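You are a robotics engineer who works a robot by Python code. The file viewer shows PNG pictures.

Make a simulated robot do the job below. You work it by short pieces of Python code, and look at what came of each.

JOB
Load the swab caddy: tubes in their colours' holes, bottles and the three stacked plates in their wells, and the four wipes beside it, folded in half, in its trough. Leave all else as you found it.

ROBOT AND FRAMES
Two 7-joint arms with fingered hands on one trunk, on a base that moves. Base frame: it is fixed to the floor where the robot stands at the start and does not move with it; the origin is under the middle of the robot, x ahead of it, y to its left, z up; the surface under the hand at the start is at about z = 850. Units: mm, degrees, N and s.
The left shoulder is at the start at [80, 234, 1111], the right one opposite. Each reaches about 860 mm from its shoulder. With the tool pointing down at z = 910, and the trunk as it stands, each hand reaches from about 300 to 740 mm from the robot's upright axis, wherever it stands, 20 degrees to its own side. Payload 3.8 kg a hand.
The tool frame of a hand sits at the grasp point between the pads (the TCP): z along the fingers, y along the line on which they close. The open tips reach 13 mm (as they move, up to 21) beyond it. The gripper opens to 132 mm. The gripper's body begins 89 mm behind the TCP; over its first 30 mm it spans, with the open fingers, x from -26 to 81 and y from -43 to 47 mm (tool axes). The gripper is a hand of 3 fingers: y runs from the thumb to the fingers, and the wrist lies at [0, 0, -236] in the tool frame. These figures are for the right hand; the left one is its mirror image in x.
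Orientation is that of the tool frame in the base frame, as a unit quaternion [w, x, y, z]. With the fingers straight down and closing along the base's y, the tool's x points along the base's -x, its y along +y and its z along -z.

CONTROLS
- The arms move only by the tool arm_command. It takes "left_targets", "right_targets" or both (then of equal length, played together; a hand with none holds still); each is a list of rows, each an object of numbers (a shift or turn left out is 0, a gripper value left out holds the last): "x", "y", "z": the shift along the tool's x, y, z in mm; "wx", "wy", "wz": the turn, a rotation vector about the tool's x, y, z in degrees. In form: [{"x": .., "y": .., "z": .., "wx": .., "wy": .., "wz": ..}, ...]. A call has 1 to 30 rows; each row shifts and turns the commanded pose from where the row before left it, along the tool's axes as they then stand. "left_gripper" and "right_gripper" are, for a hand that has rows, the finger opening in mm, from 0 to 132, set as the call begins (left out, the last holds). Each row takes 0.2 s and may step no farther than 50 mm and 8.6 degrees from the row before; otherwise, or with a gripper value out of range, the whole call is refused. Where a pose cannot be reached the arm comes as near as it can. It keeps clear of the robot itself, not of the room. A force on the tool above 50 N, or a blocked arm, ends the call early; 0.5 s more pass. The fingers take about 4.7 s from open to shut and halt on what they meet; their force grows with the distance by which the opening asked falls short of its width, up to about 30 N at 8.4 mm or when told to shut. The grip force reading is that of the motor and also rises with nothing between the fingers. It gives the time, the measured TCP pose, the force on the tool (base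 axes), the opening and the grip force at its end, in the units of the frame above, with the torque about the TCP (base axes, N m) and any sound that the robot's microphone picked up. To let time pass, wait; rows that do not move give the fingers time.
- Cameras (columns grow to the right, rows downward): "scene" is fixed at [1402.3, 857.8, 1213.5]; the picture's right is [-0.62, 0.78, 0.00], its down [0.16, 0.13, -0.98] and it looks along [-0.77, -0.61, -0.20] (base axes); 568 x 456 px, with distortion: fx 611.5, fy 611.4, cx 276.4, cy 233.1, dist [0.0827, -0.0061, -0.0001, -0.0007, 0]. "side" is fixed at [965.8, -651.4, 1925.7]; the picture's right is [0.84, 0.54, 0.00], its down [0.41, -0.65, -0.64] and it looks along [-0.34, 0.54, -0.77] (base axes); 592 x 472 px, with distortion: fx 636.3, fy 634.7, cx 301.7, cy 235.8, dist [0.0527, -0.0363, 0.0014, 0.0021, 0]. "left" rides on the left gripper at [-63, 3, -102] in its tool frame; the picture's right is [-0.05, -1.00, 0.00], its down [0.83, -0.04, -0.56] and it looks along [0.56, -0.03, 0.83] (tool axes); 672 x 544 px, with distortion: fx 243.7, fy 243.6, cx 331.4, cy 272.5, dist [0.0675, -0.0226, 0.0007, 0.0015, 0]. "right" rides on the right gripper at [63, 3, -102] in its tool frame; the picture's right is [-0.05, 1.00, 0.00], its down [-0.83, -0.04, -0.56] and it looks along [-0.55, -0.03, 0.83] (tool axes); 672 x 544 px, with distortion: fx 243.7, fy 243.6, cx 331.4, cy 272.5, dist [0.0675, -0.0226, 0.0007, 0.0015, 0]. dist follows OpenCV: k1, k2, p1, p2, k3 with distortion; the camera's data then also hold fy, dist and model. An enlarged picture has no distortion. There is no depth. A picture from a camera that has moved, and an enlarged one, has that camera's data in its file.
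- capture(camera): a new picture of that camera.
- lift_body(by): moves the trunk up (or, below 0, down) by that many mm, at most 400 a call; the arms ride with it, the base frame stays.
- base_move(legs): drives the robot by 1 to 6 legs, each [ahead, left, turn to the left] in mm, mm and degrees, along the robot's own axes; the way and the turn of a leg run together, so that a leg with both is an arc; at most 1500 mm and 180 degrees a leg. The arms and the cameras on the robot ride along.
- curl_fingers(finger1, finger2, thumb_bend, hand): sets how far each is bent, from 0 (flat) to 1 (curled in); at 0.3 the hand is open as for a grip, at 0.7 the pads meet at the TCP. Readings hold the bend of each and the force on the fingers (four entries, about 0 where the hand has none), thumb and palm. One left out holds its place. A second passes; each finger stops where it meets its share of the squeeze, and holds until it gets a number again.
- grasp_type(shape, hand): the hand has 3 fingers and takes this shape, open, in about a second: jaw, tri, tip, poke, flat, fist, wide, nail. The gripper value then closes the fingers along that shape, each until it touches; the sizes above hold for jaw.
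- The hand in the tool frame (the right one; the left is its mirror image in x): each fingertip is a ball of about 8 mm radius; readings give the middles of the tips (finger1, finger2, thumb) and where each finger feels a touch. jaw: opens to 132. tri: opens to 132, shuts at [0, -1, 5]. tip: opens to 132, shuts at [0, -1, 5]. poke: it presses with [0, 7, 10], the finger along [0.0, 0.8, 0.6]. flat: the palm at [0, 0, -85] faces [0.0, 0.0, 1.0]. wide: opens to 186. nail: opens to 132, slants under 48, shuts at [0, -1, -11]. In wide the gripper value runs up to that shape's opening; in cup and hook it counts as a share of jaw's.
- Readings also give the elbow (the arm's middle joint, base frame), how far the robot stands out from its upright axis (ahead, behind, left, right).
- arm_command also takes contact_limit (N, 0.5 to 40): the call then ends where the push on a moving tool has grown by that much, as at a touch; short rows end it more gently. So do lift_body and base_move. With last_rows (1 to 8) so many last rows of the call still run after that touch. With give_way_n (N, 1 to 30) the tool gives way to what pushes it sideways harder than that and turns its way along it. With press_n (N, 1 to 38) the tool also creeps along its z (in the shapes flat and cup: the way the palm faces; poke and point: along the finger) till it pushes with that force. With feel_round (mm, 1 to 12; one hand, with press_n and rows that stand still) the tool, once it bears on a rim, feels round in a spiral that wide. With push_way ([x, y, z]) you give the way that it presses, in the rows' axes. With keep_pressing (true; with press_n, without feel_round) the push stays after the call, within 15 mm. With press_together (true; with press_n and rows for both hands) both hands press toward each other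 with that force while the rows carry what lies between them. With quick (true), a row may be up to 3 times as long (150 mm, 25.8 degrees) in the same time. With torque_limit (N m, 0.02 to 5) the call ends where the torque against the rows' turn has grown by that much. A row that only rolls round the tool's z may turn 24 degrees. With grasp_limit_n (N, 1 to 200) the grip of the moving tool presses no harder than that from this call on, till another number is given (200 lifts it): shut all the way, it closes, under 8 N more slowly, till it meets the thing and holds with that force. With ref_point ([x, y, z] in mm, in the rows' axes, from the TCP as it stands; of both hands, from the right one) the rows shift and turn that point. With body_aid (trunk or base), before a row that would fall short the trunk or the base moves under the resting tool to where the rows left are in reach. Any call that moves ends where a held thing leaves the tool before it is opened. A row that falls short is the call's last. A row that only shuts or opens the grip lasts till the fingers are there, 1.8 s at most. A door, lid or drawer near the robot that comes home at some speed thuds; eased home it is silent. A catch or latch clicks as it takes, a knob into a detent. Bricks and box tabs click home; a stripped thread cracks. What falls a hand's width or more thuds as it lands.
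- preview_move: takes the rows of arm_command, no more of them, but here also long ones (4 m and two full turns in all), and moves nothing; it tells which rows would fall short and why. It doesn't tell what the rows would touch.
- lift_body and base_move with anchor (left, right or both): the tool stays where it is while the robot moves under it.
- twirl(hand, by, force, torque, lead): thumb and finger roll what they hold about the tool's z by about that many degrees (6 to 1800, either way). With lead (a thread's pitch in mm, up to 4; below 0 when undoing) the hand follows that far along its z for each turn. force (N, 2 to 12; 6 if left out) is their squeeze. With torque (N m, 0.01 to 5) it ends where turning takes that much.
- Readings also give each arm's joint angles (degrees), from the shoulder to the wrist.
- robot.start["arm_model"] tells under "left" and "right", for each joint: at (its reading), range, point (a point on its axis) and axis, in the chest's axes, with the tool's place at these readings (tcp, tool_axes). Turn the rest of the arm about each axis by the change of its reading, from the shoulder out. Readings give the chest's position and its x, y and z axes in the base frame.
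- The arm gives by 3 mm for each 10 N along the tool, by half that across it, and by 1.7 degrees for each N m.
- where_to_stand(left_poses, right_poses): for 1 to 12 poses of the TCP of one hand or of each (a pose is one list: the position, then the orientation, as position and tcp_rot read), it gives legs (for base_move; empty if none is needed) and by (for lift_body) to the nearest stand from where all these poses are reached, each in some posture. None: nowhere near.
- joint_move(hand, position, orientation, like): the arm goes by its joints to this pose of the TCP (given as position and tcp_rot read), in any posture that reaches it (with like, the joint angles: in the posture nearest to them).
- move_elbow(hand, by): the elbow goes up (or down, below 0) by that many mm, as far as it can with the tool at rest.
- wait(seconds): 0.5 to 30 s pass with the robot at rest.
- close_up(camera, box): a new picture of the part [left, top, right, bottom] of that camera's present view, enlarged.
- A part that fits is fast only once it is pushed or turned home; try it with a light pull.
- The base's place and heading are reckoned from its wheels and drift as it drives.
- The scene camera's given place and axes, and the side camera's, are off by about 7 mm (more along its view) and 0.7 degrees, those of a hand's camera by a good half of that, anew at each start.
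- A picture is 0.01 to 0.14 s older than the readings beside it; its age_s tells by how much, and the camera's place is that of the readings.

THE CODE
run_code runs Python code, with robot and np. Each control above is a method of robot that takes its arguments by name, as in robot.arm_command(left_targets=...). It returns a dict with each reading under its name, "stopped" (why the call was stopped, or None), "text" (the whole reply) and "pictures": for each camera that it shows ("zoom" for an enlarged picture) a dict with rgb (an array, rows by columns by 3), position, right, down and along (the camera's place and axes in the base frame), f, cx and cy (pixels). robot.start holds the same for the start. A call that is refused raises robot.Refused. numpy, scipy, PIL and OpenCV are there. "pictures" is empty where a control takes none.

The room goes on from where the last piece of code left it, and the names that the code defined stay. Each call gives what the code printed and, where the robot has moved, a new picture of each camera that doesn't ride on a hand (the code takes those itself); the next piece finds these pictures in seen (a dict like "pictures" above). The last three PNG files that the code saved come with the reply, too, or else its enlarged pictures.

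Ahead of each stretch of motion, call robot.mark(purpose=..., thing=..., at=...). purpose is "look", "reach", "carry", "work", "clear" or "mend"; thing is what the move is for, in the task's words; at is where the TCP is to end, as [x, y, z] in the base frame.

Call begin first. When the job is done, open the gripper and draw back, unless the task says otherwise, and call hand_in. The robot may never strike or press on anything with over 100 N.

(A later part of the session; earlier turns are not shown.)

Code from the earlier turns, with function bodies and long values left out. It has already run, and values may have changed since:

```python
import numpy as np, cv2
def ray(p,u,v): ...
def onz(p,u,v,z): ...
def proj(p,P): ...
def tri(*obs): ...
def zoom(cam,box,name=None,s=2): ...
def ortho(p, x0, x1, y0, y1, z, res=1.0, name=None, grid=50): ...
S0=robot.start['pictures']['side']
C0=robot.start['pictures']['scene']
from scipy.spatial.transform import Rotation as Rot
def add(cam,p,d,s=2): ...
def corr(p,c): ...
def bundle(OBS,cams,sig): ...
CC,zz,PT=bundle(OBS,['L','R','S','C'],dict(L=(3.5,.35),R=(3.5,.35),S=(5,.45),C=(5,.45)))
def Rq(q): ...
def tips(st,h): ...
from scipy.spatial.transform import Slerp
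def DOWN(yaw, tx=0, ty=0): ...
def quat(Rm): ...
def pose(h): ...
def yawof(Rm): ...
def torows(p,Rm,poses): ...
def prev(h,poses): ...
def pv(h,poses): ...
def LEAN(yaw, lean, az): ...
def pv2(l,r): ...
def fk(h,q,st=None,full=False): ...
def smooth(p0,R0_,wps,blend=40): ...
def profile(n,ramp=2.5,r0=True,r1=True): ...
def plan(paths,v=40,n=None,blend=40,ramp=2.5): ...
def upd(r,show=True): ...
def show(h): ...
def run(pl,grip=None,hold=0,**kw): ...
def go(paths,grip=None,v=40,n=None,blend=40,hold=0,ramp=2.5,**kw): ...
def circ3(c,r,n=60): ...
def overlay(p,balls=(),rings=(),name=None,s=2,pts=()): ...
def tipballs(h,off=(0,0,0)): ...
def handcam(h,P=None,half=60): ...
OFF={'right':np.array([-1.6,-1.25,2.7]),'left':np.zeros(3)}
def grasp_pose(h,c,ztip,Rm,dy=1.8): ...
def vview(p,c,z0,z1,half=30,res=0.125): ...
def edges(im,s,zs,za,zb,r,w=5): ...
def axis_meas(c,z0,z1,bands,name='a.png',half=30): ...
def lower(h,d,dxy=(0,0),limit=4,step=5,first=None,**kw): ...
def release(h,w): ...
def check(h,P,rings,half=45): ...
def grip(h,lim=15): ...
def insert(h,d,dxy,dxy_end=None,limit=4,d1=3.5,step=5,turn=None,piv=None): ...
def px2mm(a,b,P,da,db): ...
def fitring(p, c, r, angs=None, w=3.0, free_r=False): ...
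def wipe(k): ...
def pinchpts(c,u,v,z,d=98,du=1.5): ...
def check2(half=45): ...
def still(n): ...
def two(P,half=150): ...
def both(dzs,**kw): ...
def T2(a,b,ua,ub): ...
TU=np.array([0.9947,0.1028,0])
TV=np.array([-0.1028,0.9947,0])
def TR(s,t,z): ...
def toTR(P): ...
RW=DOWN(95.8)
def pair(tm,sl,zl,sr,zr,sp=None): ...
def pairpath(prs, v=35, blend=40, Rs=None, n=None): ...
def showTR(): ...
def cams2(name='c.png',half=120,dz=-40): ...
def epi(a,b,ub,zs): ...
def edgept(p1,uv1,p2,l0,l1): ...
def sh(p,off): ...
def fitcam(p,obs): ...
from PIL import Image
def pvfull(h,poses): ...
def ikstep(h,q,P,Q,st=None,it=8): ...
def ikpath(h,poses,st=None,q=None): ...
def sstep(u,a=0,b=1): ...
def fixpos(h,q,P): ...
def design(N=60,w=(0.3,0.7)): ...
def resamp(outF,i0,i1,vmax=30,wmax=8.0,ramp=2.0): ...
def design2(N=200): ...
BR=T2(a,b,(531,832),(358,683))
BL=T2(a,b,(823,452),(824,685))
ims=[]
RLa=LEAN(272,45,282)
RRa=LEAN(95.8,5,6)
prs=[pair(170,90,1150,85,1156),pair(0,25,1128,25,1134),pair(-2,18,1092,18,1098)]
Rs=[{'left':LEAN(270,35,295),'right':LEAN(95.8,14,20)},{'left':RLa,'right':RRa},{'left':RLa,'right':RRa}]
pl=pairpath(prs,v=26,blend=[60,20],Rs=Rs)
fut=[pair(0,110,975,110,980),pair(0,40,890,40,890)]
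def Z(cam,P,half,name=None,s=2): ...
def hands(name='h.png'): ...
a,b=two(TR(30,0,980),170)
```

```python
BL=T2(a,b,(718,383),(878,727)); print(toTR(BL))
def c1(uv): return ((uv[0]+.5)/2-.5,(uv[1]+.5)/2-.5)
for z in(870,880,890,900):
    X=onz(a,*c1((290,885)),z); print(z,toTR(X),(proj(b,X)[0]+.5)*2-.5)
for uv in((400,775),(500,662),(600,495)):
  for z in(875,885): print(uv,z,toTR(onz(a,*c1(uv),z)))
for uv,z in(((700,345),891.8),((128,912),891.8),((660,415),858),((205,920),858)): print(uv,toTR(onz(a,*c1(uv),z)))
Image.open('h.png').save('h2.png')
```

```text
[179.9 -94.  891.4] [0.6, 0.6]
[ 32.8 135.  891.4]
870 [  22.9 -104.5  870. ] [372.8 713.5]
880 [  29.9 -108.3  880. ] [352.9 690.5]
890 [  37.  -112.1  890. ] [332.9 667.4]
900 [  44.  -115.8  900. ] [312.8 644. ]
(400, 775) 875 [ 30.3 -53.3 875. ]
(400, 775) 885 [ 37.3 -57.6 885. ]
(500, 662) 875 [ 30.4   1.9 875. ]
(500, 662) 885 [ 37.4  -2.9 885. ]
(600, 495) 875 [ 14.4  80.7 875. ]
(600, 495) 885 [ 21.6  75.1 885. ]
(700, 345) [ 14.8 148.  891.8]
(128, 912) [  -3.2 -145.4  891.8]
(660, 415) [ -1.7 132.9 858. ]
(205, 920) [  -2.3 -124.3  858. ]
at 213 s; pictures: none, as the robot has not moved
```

```python
prs=[pair(-6,4,1060,4,1076),pair(-6,112,962,112,976),pair(-5,84,930,80,942)]
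Rs=[{'left':RLa,'right':RRa},{'left':LEAN(262,45,282),'right':RW},{'left':LEAN(250,42,285),'right':RW}]
pl=pairpath(prs,v=15,blend=[10,20],Rs=Rs); print(len(pl['left']), pv2(pl['left'],pl['right']))
robot.mark(purpose='work',thing='blue wipe',at=list(prs[-1]['right']))
r=run(pl,hold=1); showTR()
ps=hands(); a,b=two(TR(70,0,900),150); Image.open('h.png').save('h2.png')
```

```text
17 every row is in reach
t: 217.3 | stopped: None t 217.3
left pos [ 234.  -130.5  930.4] yaw -102.1 zaxis [0.176, -0.647, -0.742] F [0.1, 0.5, 0.1] T [-0.04, 0.02, -0.02] w 0.0 gf 19.9 ff [0.1, 0.0, 0.0, 0.0, 0.0, 0.0] 
   tips [[-12.4, 4.5, 6.0], [12.1, 4.4, 4.4], [0.4, -1.0, 2.8]] q [136.5, 42.8, -109.3, 111.7, 84.7, -19.0, 86.2]
right pos [ 254.  -320.7  939.7] yaw 95.9 zaxis [0.005, 0.006, -1.0] F [1.4, -0.4, 0.2] T [0.09, 0.22, 0.0] w 0.0 gf 20.0 ff [0.0, 0.0, 0.1, 0.0, 0.0, 0.0] 
   tips [[11.6, 1.2, 4.6], [-11.8, 4.0, 5.5], [-0.3, -5.5, 5.4]] q [128.4, 90.1, -103.0, 109.2, -73.2, 79.3, 35.9]
left s,t,z [ 83.4  88.  929.4]
right s,t,z [ 80.2 -98.4 942.2]
at 218 s; pictures: scene, side, a.png, b.png
```

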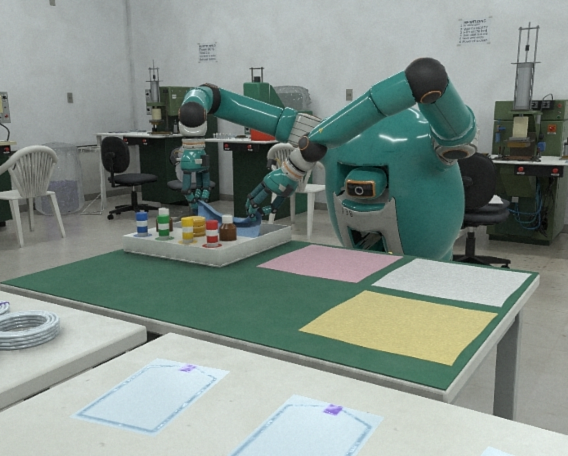

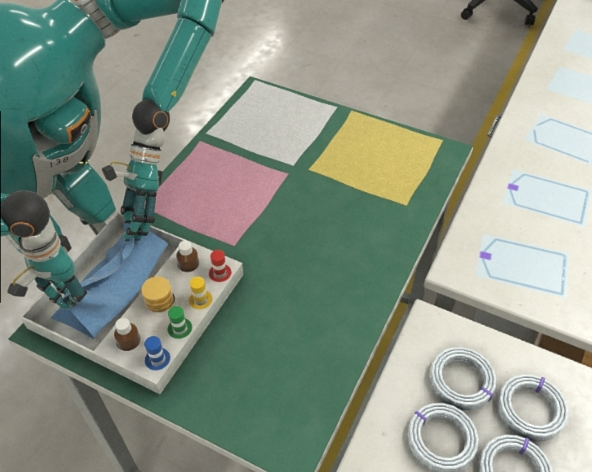

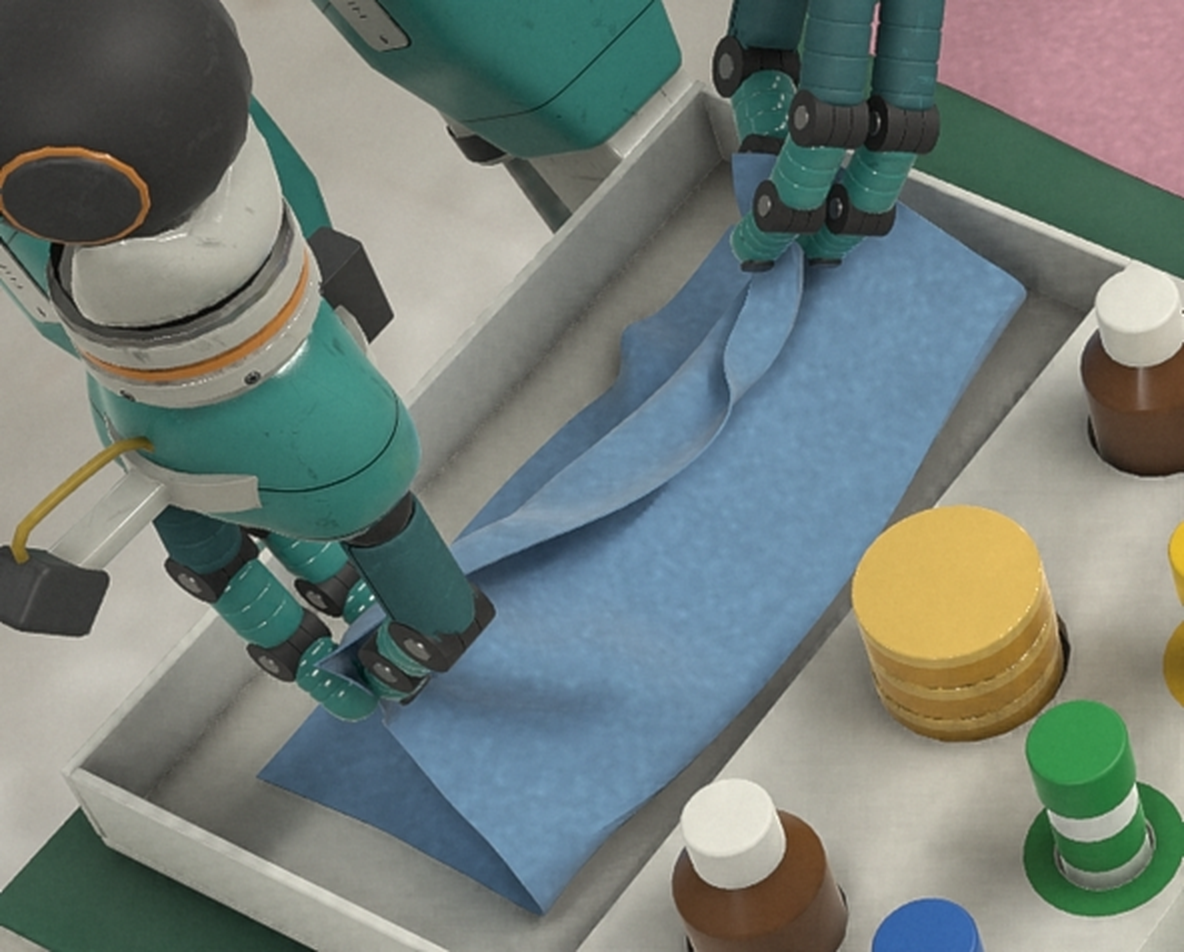

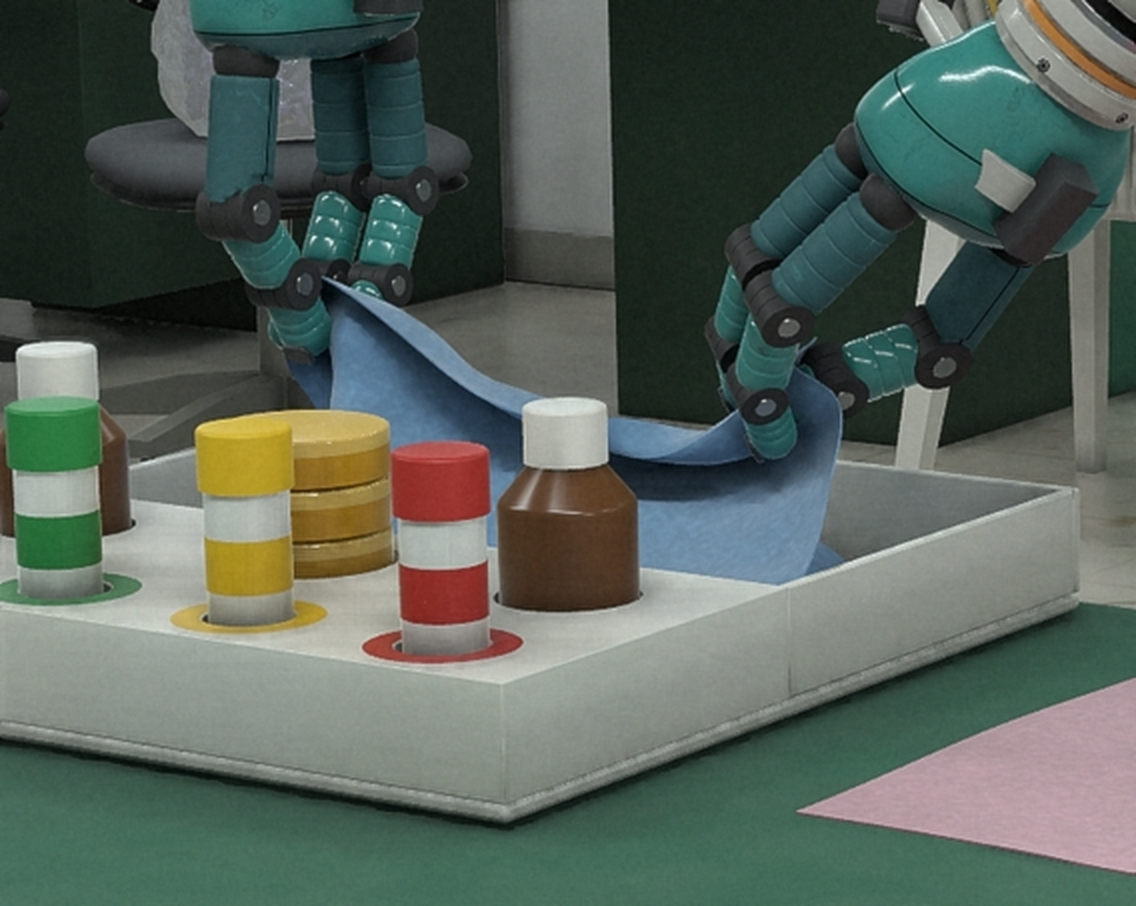

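```python
for n_,uv,z in(('BR',(257,776),860),('foldR',(543,913),863),('foldL',(1025,292),865),('e1',(500,490),860),('e2',(615,385),860),('e3',(625,330),865),('e4',(730,235),860),('foldM',(850,590),865)): print(n_,toTR(onz(a,*c1(uv),z)))
ps=hands('h3.png')
```

```text
BR [  22.6 -113.3  860. ]
foldR [ 129.4 -114.1  863. ]
foldL [124.4 139.  865. ]
e1 [ 20.    2.7 860. ]
e2 [ 26.3  52.1 860. ]
e3 [ 18.8  68.9 865. ]
e4 [ 21.3 119.1 860. ]
foldM [142.9  17.5 865. ]
at 218 s; pictures: none, as the robot has not moved
```

```python
def hands():
    ps={h:robot.capture(camera=h)['pictures'][h] for h in('left','right')}
    for h in ps: Image.fromarray(ps[h]['rgb']).resize((1344,1088),Image.BICUBIC).save(h[0]+'.png')
    return ps
ps=hands()
```

```text
at 218 s; pictures: l.png, r.png
```

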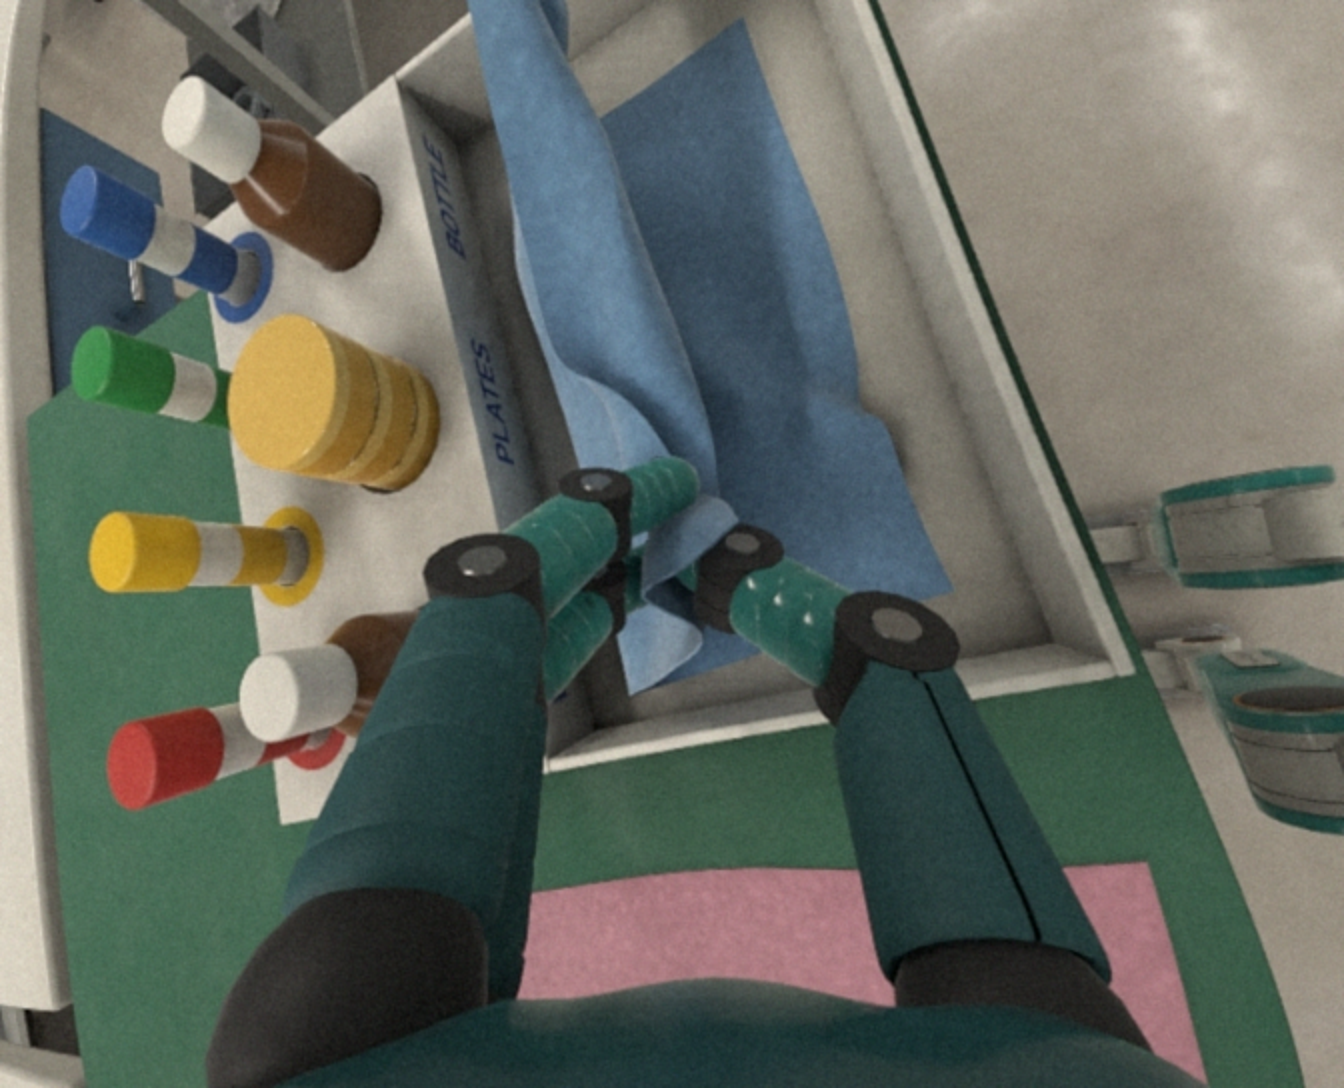

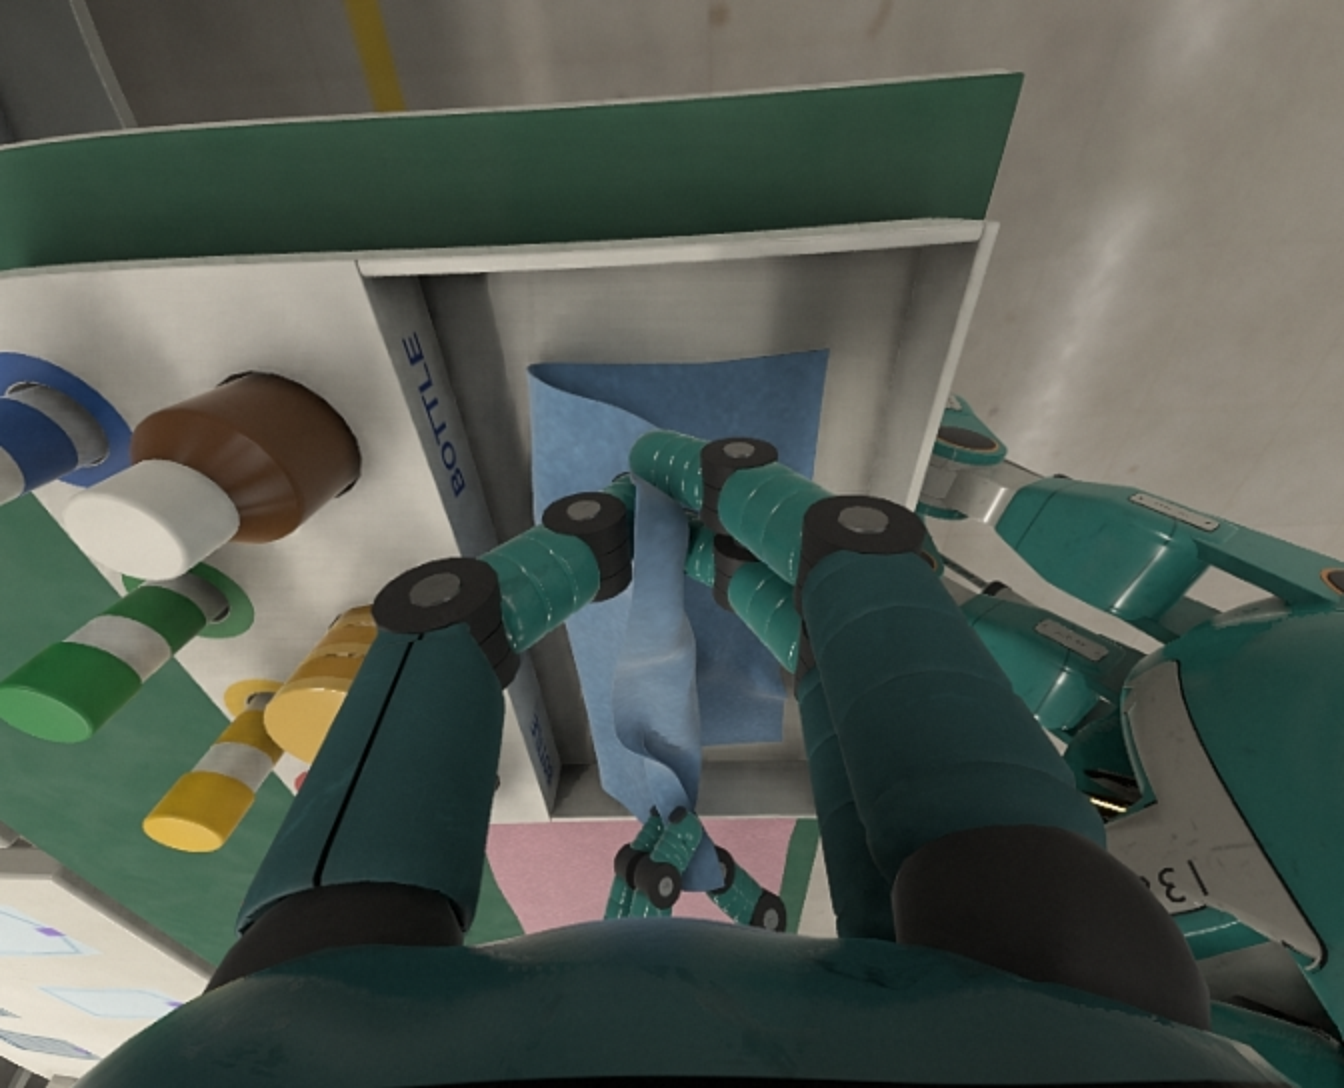

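```python
def spheres(h,P,R,op=0,opT=None):
    opT=op if opT is None else opT
    S=[]
    chain=[(3,5,8.5),(12,-2,9),(21,-10,12.5),(28,-22,11),(34,-35,13.5),(33,-52,12),(32,-70,12)]
    for y,z,r in chain:
        k=1 if z>-40 else 0.5
        for x in(-12,12): S.append((x,y+op/2*k,z,r+1))
        S.append((0,-y-opT/2*k,z,r+1))
    S+= [(0,0,-112,47),(0,0,-160,40),((63 if h=='right' else -63),3,-110,26)]
    S=np.array(S); return np.array([toTR(P+R@s[:3]) for s in S]),S[:,3]
def clear(h,P,R,op=0,opT=None,floor=858):
    C,r=spheres(h,P+OFF[h],R,op,opT); res={}
    def box(lo,hi): return (np.linalg.norm(np.maximum(np.maximum(np.array(lo)-C,C-np.array(hi)),0),axis=1)-r).min()
    def cyl(s,t,rad,top): 
        dr=np.maximum(np.hypot(C[:,0]-s,C[:,1]-t)-rad,0); dz=np.maximum(C[:,2]-top,0); return (np.hypot(dr,dz)-r).min()
    res['near']=box((-5,-150,850),(0,150,892)); res['side']=min(box((-5,145,850),(165,150,892)),box((-5,-150,850),(165,-145,892))); res['deck']=box((163,-150,850),(320,150,892))
    res['items']=min(cyl(201,100,21,930),cyl(201,-100,21,930),cyl(201,100,13,950),cyl(201,-100,13,950),cyl(205,0,33,933)); res['floor']=(C[:,2]-r).min()-floor
    return {k:round(float(v)) for k,v in res.items()}
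print(clear('left',*pose('left')),clear('right',*pose('right')))
SP=196
A=pair(-1,112,915,112,932); RA={'left':LEAN(262,45,295),'right':LEAN(95.8,10,6)}
B=pair(2,80,920,76,928);  RB={'left':LEAN(270,52,315),'right':LEAN(95.8,35,6)}
SP=200
C_=pair(4,60,908,48,914); RC={'left':LEAN(275,56,328),'right':LEAN(95.8,48,6)}
for q,Rr in((A,RA),(B,RB),(C_,RC)):
    for h in q: print(h,clear(h,q[h],Rr[h]),clear(h,q[h],Rr[h],24))
pl=pairpath([A,B,C_],v=12,blend=[8,20],Rs=[RA,RB,RC]); print(len(pl['left']),pv2(pl['left'],pl['right']))
```

```text
{'near': 56, 'side': 41, 'deck': 60, 'items': 58, 'floor': 53} {'near': 71, 'side': 47, 'deck': 73, 'items': 64, 'floor': 70}
left {'near': 66, 'side': 27, 'deck': 30, 'items': 34, 'floor': 38} {'near': 54, 'side': 22, 'deck': 27, 'items': 23, 'floor': 38}
right {'near': 85, 'side': 39, 'deck': 49, 'items': 38, 'floor': 59} {'near': 75, 'side': 38, 'deck': 42, 'items': 28, 'floor': 57}
left {'near': 32, 'side': 27, 'deck': 64, 'items': 72, 'floor': 43} {'near': 20, 'side': 23, 'deck': 60, 'items': 63, 'floor': 36}
right {'near': 39, 'side': 36, 'deck': 79, 'items': 81, 'floor': 53} {'near': 28, 'side': 31, 'deck': 73, 'items': 73, 'floor': 46}
left {'near': 4, 'side': 18, 'deck': 83, 'items': 97, 'floor': 28} {'near': -8, 'side': 17, 'deck': 78, 'items': 89, 'floor': 20}
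right {'near': 6, 'side': 26, 'deck': 102, 'items': 112, 'floor': 34} {'near': -3, 'side': 24, 'deck': 96, 'items': 105, 'floor': 25}
11 right hand would fall short: row 9, 10, 11 (row 9: joint 3, 4 at its end (1 is at the shoulder); short by 4.0 mm and 1.0 degrees; another posture of the arm reaches the last pose; with body_aid the robot looks for a place from which the rows are in reach)
at 218 s; pictures: scene, side
```

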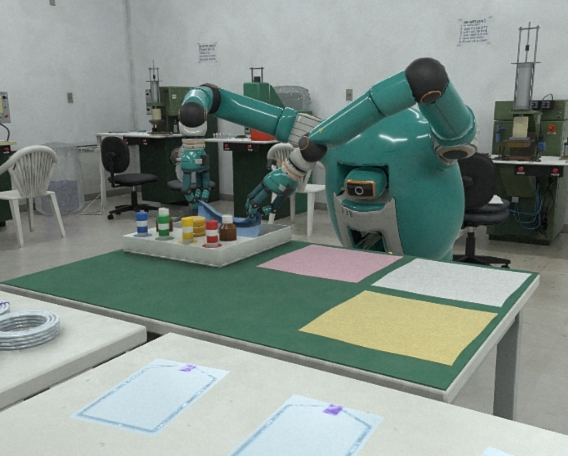

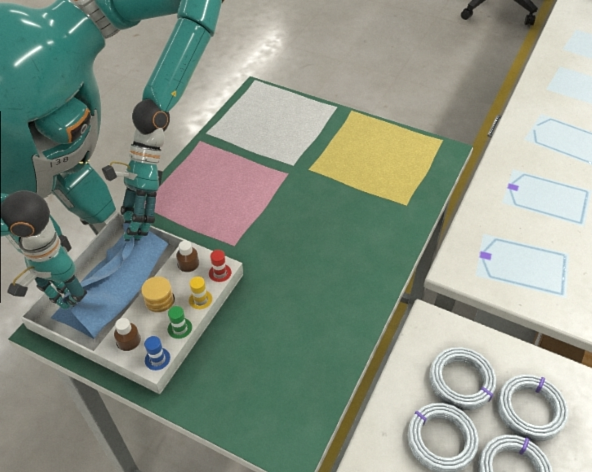

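```python
SP=196
A=pair(1,112,912,112,928); RA={'left':LEAN(262,45,295),'right':LEAN(95.8,12,6)}
SP=201
B=pair(5,80,901,68,906);  RB={'left':LEAN(275,54,325),'right':LEAN(95.8,42,14)}
for q,Rr in((A,RA),(B,RB)):
    for h in q: print(h,clear(h,q[h],Rr[h]),clear(h,q[h],Rr[h],24))
pl=pairpath([A,B],v=10,blend=[6],Rs=[RA,RB]); t=pv2(pl['left'],pl['right']); print(len(pl['left']),t)
if t.startswith('every'):
    robot.mark(purpose='work',thing='blue wipe',at=list(B['right']))
    r=run(pl,hold=1); showTR()
    a=Z('side',TR(70,0,890),150,'a.png'); ps=hands()
```

```text
left {'near': 65, 'side': 23, 'deck': 28, 'items': 34, 'floor': 35} {'near': 53, 'side': 18, 'deck': 24, 'items': 24, 'floor': 35}
right {'near': 81, 'side': 38, 'deck': 46, 'items': 38, 'floor': 55} {'near': 71, 'side': 36, 'deck': 40, 'items': 27, 'floor': 52}
left {'near': 17, 'side': 14, 'deck': 60, 'items': 77, 'floor': 22} {'near': 9, 'side': 12, 'deck': 54, 'items': 68, 'floor': 15}
right {'near': 11, 'side': 25, 'deck': 79, 'items': 89, 'floor': 27} {'near': -1, 'side': 23, 'deck': 73, 'items': 81, 'floor': 19}
11 every row is in reach
t: 220.2 | stopped: None t 220.2
left pos [ 228.4 -113.6  902.8] yaw -70.1 zaxis [0.661, -0.467, -0.587] F [0.3, -2.3, 0.2] T [-0.07, 0.01, -0.13] w 0.0 gf 19.8 ff [0.0, 0.1, 0.0, 0.1, 0.0, 0.0] 
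   tips [[-12.4, 4.5, 6.0], [11.9, 2.5, 4.1], [0.4, -1.0, 2.8]] q [118.3, 34.1, -96.2, 127.3, 26.7, -72.4, 143.6]
right pos [ 240.5 -316.8  904. ] yaw 93.4 zaxis [0.649, 0.163, -0.743] F [2.2, 3.9, 0.3] T [-0.17, 0.38, -0.06] w 0.0 gf 20.3 ff [0.0, 0.0, 0.1, 0.1, 0.1, 0.0] 
   tips [[11.8, 1.6, 5.4], [-11.6, 5.7, 6.7], [-0.2, -4.6, 3.6]] q [113.6, 114.1, -107.2, 141.7, -131.7, 38.7, 68.9]
left s,t,z [ 79.6 105.4 901.8]
right s,t,z [ 67.2 -93.1 906.5]
at 220 s; pictures: scene, side, a.png, l.png, r.png
```

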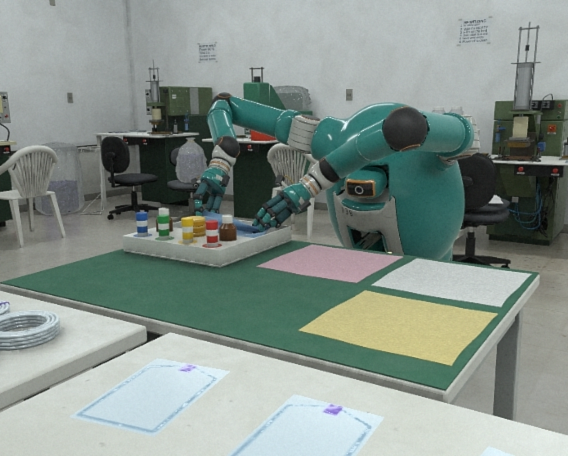

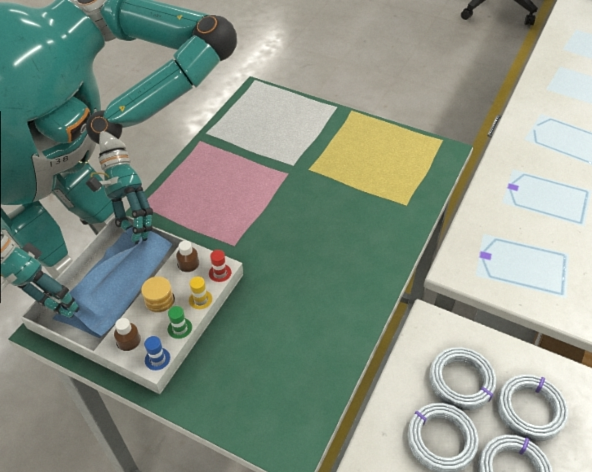

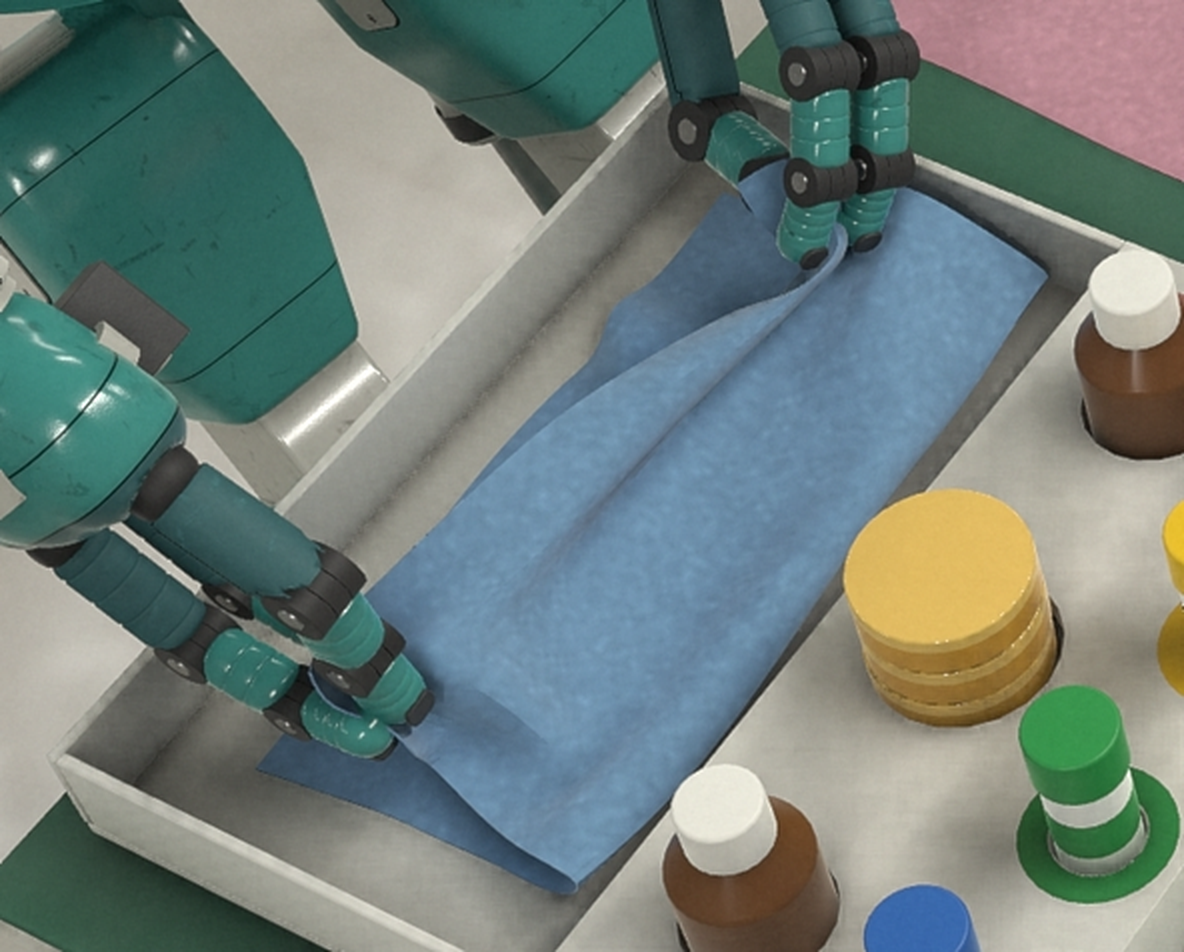

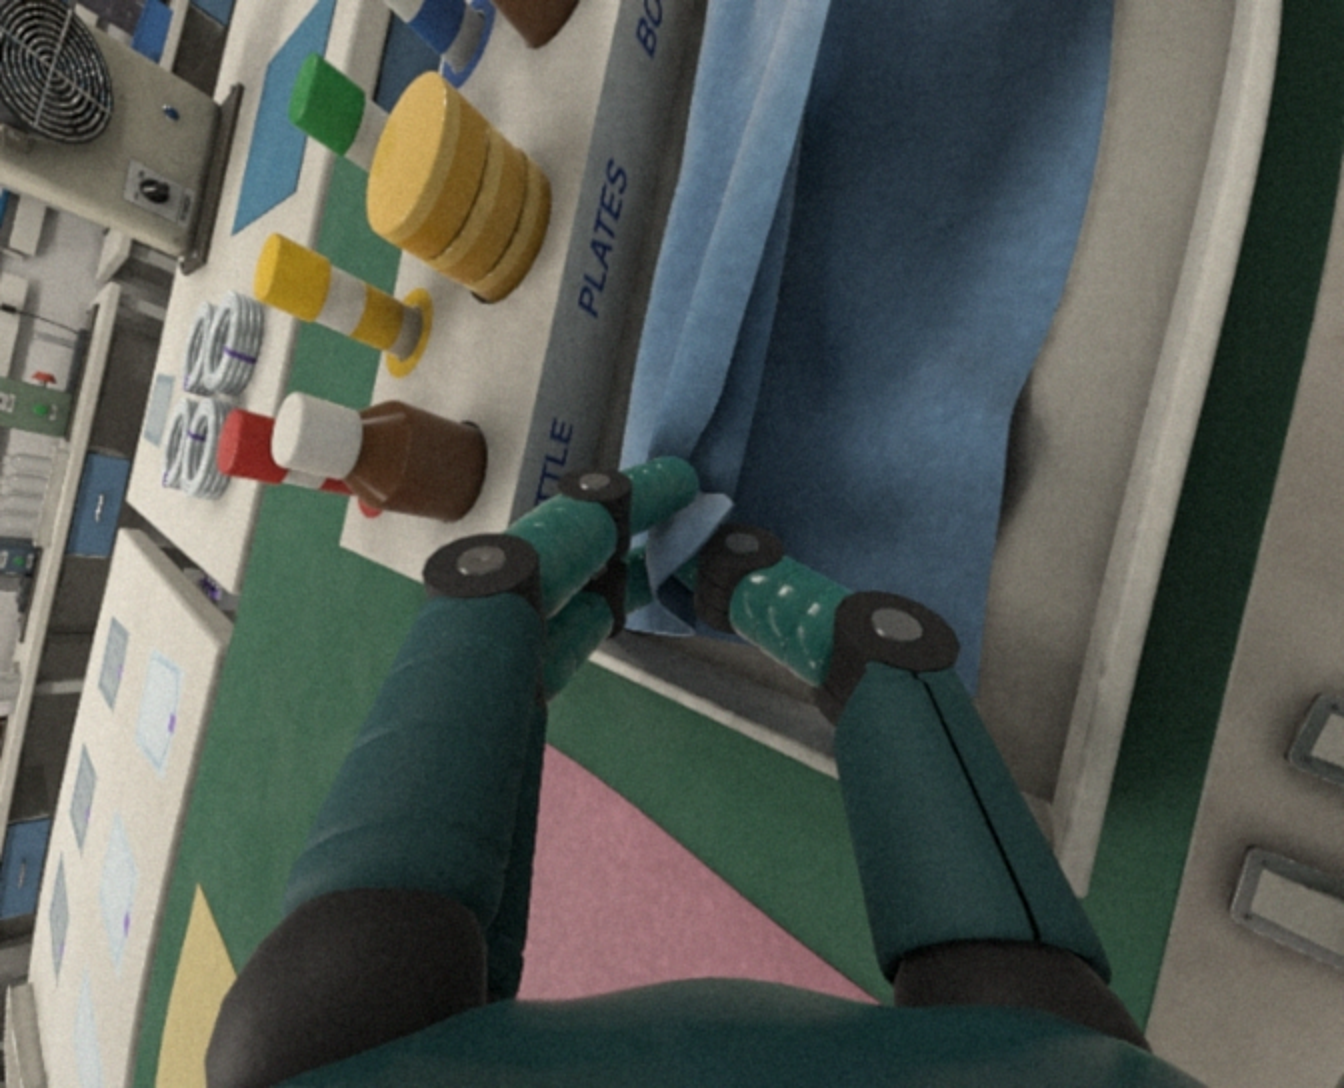

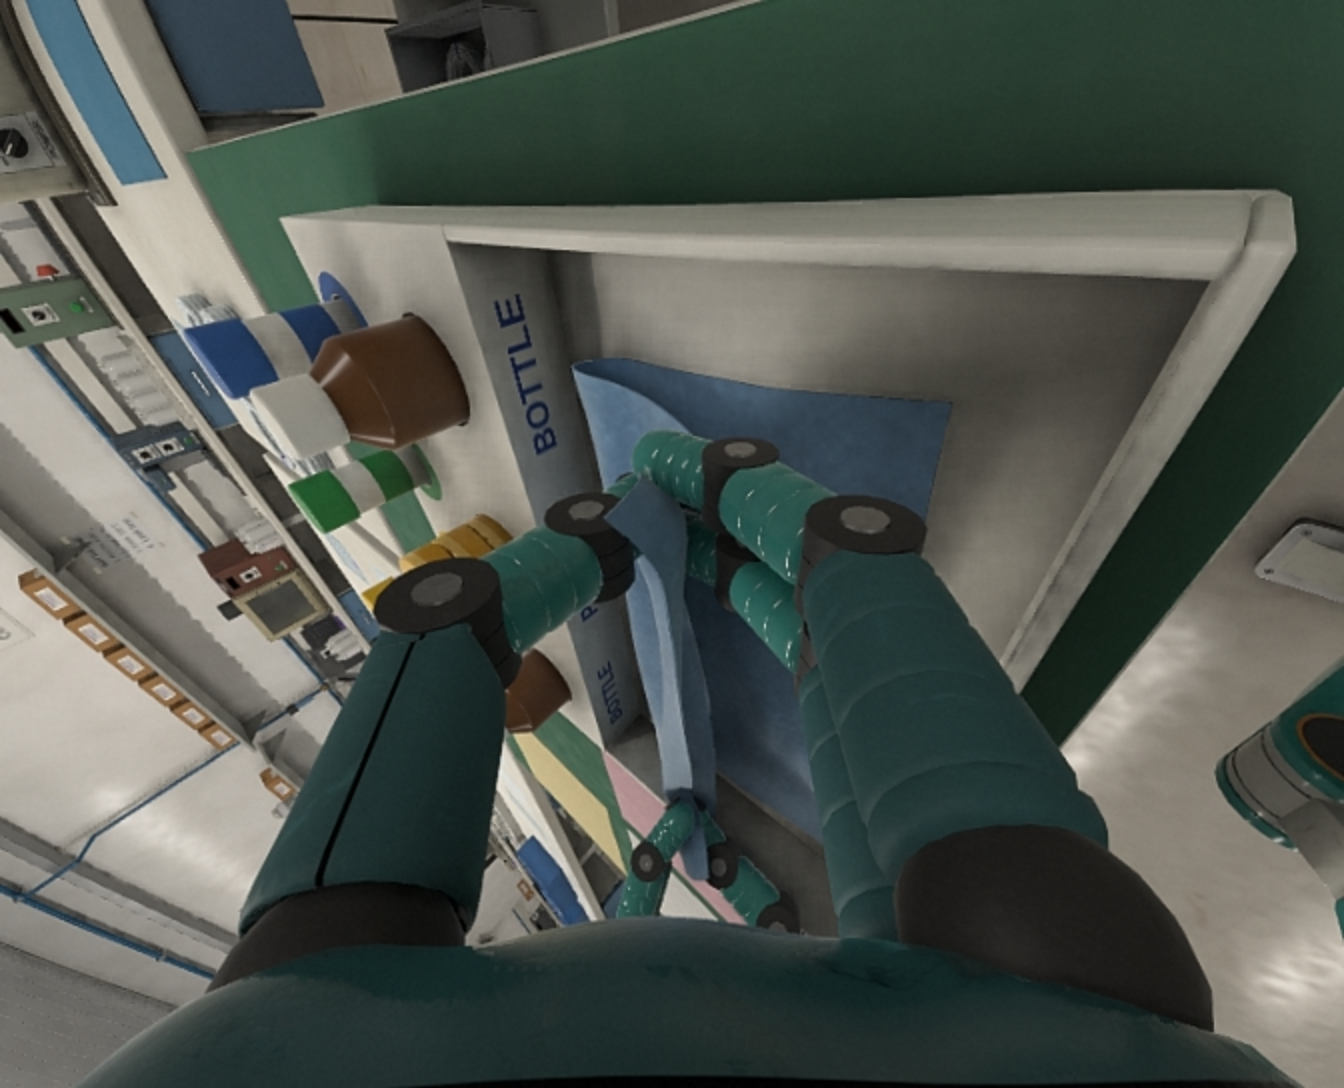

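```python
for n_,uv,z in(('BR',(257,769),860),('foldR',(577,888),865),('foldL',(1048,273),868),('foldM',(850,560),866)): print(n_,toTR(onz(a,*c1(uv),z)))
pL,RL=pose('left'); pR,RR=pose('right')
up=np.array([0,0,1.])
pl={'left':[(pL+up*k*0.7-TV*k*1.2,RL) for k in(1,2,3,3)],'right':[(pR+up*k*1.7,RR) for k in(1,2,3,3)]}
l3,r3=pl['left'][-1][0],pl['right'][-1][0]
for k in(0.1,0.3,0.55,0.8,1.0):
    pl['left'].append((l3+k*(-TU*34+TV*10+up*42),RL)); pl['right'].append((r3+k*(-TU*22-TV*12+up*48),Slerp([0,1],Rot.from_matrix(np.array([RR,LEAN(95.8,25,14)])))(k).as_matrix()))
for h in pl: print([min(clear(h,p,R,20).values()) for p,R in pl[h]])
print(pv2(pl['left'],pl['right']))
```

```text
BR [  27.5 -113.6  860. ]
foldR [ 139.5 -106.   865. ]
foldL [134.5 141.8 868. ]
foldM [142.6  22.5 866. ]
[10, 11, 11, 11, 9, 8, 14, 24, 30]
[2, 3, 5, 5, 9, 21, 30, 41, 51]
every row is in reach
at 220 s; pictures: scene, side
```

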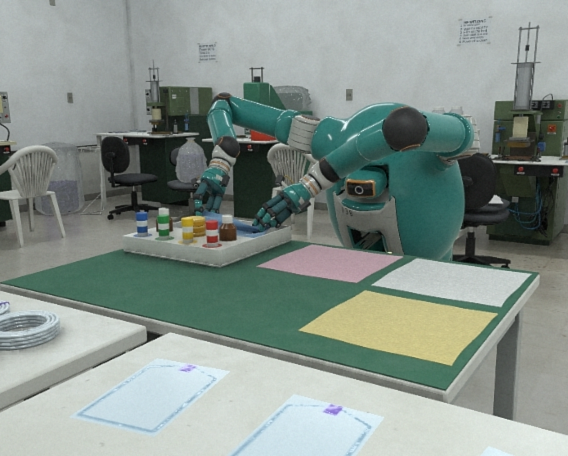

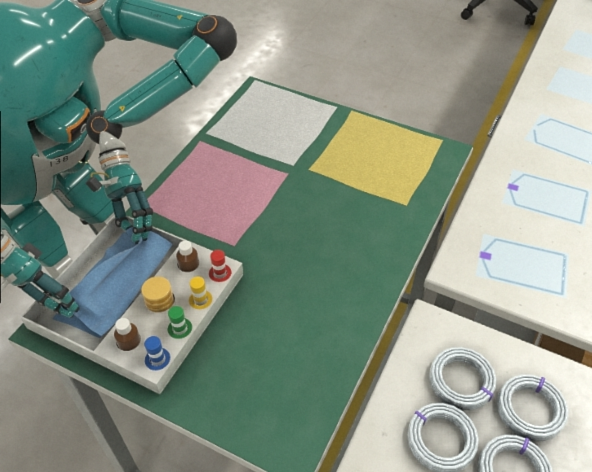

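```python
d=TU*11-up*3
robot.mark(purpose='work',thing='blue wipe',at=list(pR+d))
r=run({'left':[(pL+(d-TV*4)*k,RL) for k in(0.3,0.7,1)],'right':[(pR+d*k,RR) for k in(0.3,0.7,1)]})
pL,RL=pose('left'); pR,RR=pose('right')
pl={'left':[(pL,RL)]*4,'right':[(pR+up*k*1.0,RR) for k in(1,2,3,3)]}
l3,r3=pl['left'][-1][0],pl['right'][-1][0]
for k in(0.08,0.22,0.42,0.65,0.87,1.0):
    pl['left'].append((l3+k*(-TU*42+TV*10+up*48),RL)); pl['right'].append((r3+k*(-TU*32-TV*12+up*52),Slerp([0,1],Rot.from_matrix(np.array([RR,LEAN(95.8,25,14)])))(k).as_matrix()))
for h in pl: print([min(clear(h,p,R,20).values()) for p,R in pl[h]])
robot.mark(purpose='clear',thing='blue wipe',at=list(pl['right'][-1][0]))
r=run(pl,grip={'left':15,'right':15})
a=Z('side',TR(70,0,890),150,'a.png'); ps=hands()
```

```text
t: 221.1 | stopped: None t 221.1
left pos [ 240.3 -116.2  899.7] yaw -70.0 zaxis [0.661, -0.466, -0.588] F [0.2, -0.7, 0.2] T [-0.04, 0.03, -0.1] w 0.0 gf 20.3 ff [0.0, 0.0, 0.0, 0.0, 0.1, 0.1] 
   tips [[-12.4, 4.5, 6.0], [11.9, 2.5, 4.1], [0.4, -1.0, 2.8]] q [119.0, 34.2, -96.9, 125.1, 27.0, -70.1, 143.3]
right pos [ 252.3 -317.6  900.6] yaw 93.2 zaxis [0.648, 0.157, -0.745] F [2.2, 2.0, 0.6] T [-0.14, 0.39, -0.05] w 0.0 gf 20.0 ff [0.0, 0.0, 0.0, 0.1, 0.1, 0.0] 
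   tips [[11.8, 1.6, 5.4], [-11.6, 5.7, 6.7], [-0.2, -4.6, 3.6]] q [113.5, 112.1, -106.8, 139.6, -131.1, 38.5, 69.0]
[14, 14, 14, 14, 15, 15, 13, 18, 27, 32]
[10, 10, 11, 11, 11, 15, 26, 34, 43, 50]
t: 224.3 | stopped: None t 224.3
left pos [ 197.3 -110.3  946.7] yaw -70.0 zaxis [0.661, -0.466, -0.588] F [0.3, 0.4, -0.2] T [-0.04, 0.0, -0.08] w 14.7 gf 0.1 ff [0.0, 0.0, 0.0, 0.0, 0.0, 0.0] 
   tips [[-12.1, 15.8, 5.1], [12.1, 16.8, 6.0], [-0.5, -16.5, 4.0]] q [124.6, 34.9, -91.9, 133.7, 34.6, -77.5, 145.7]
right pos [ 222.5 -332.9  955.6] yaw 94.5 zaxis [0.409, 0.101, -0.907] F [1.9, 0.2, 0.4] T [-0.04, 0.32, 0.02] w 14.7 gf 0.0 ff [0.0, 0.0, 0.0, 0.1, 0.0, 0.1] 
   tips [[11.7, 15.3, 5.8], [-12.0, 16.4, 5.0], [-0.5, -16.8, 4.4]] q [122.8, 113.3, -95.5, 133.8, -90.4, 61.9, 43.5]
at 224 s; pictures: scene, side, a.png, l.png, r.png
```

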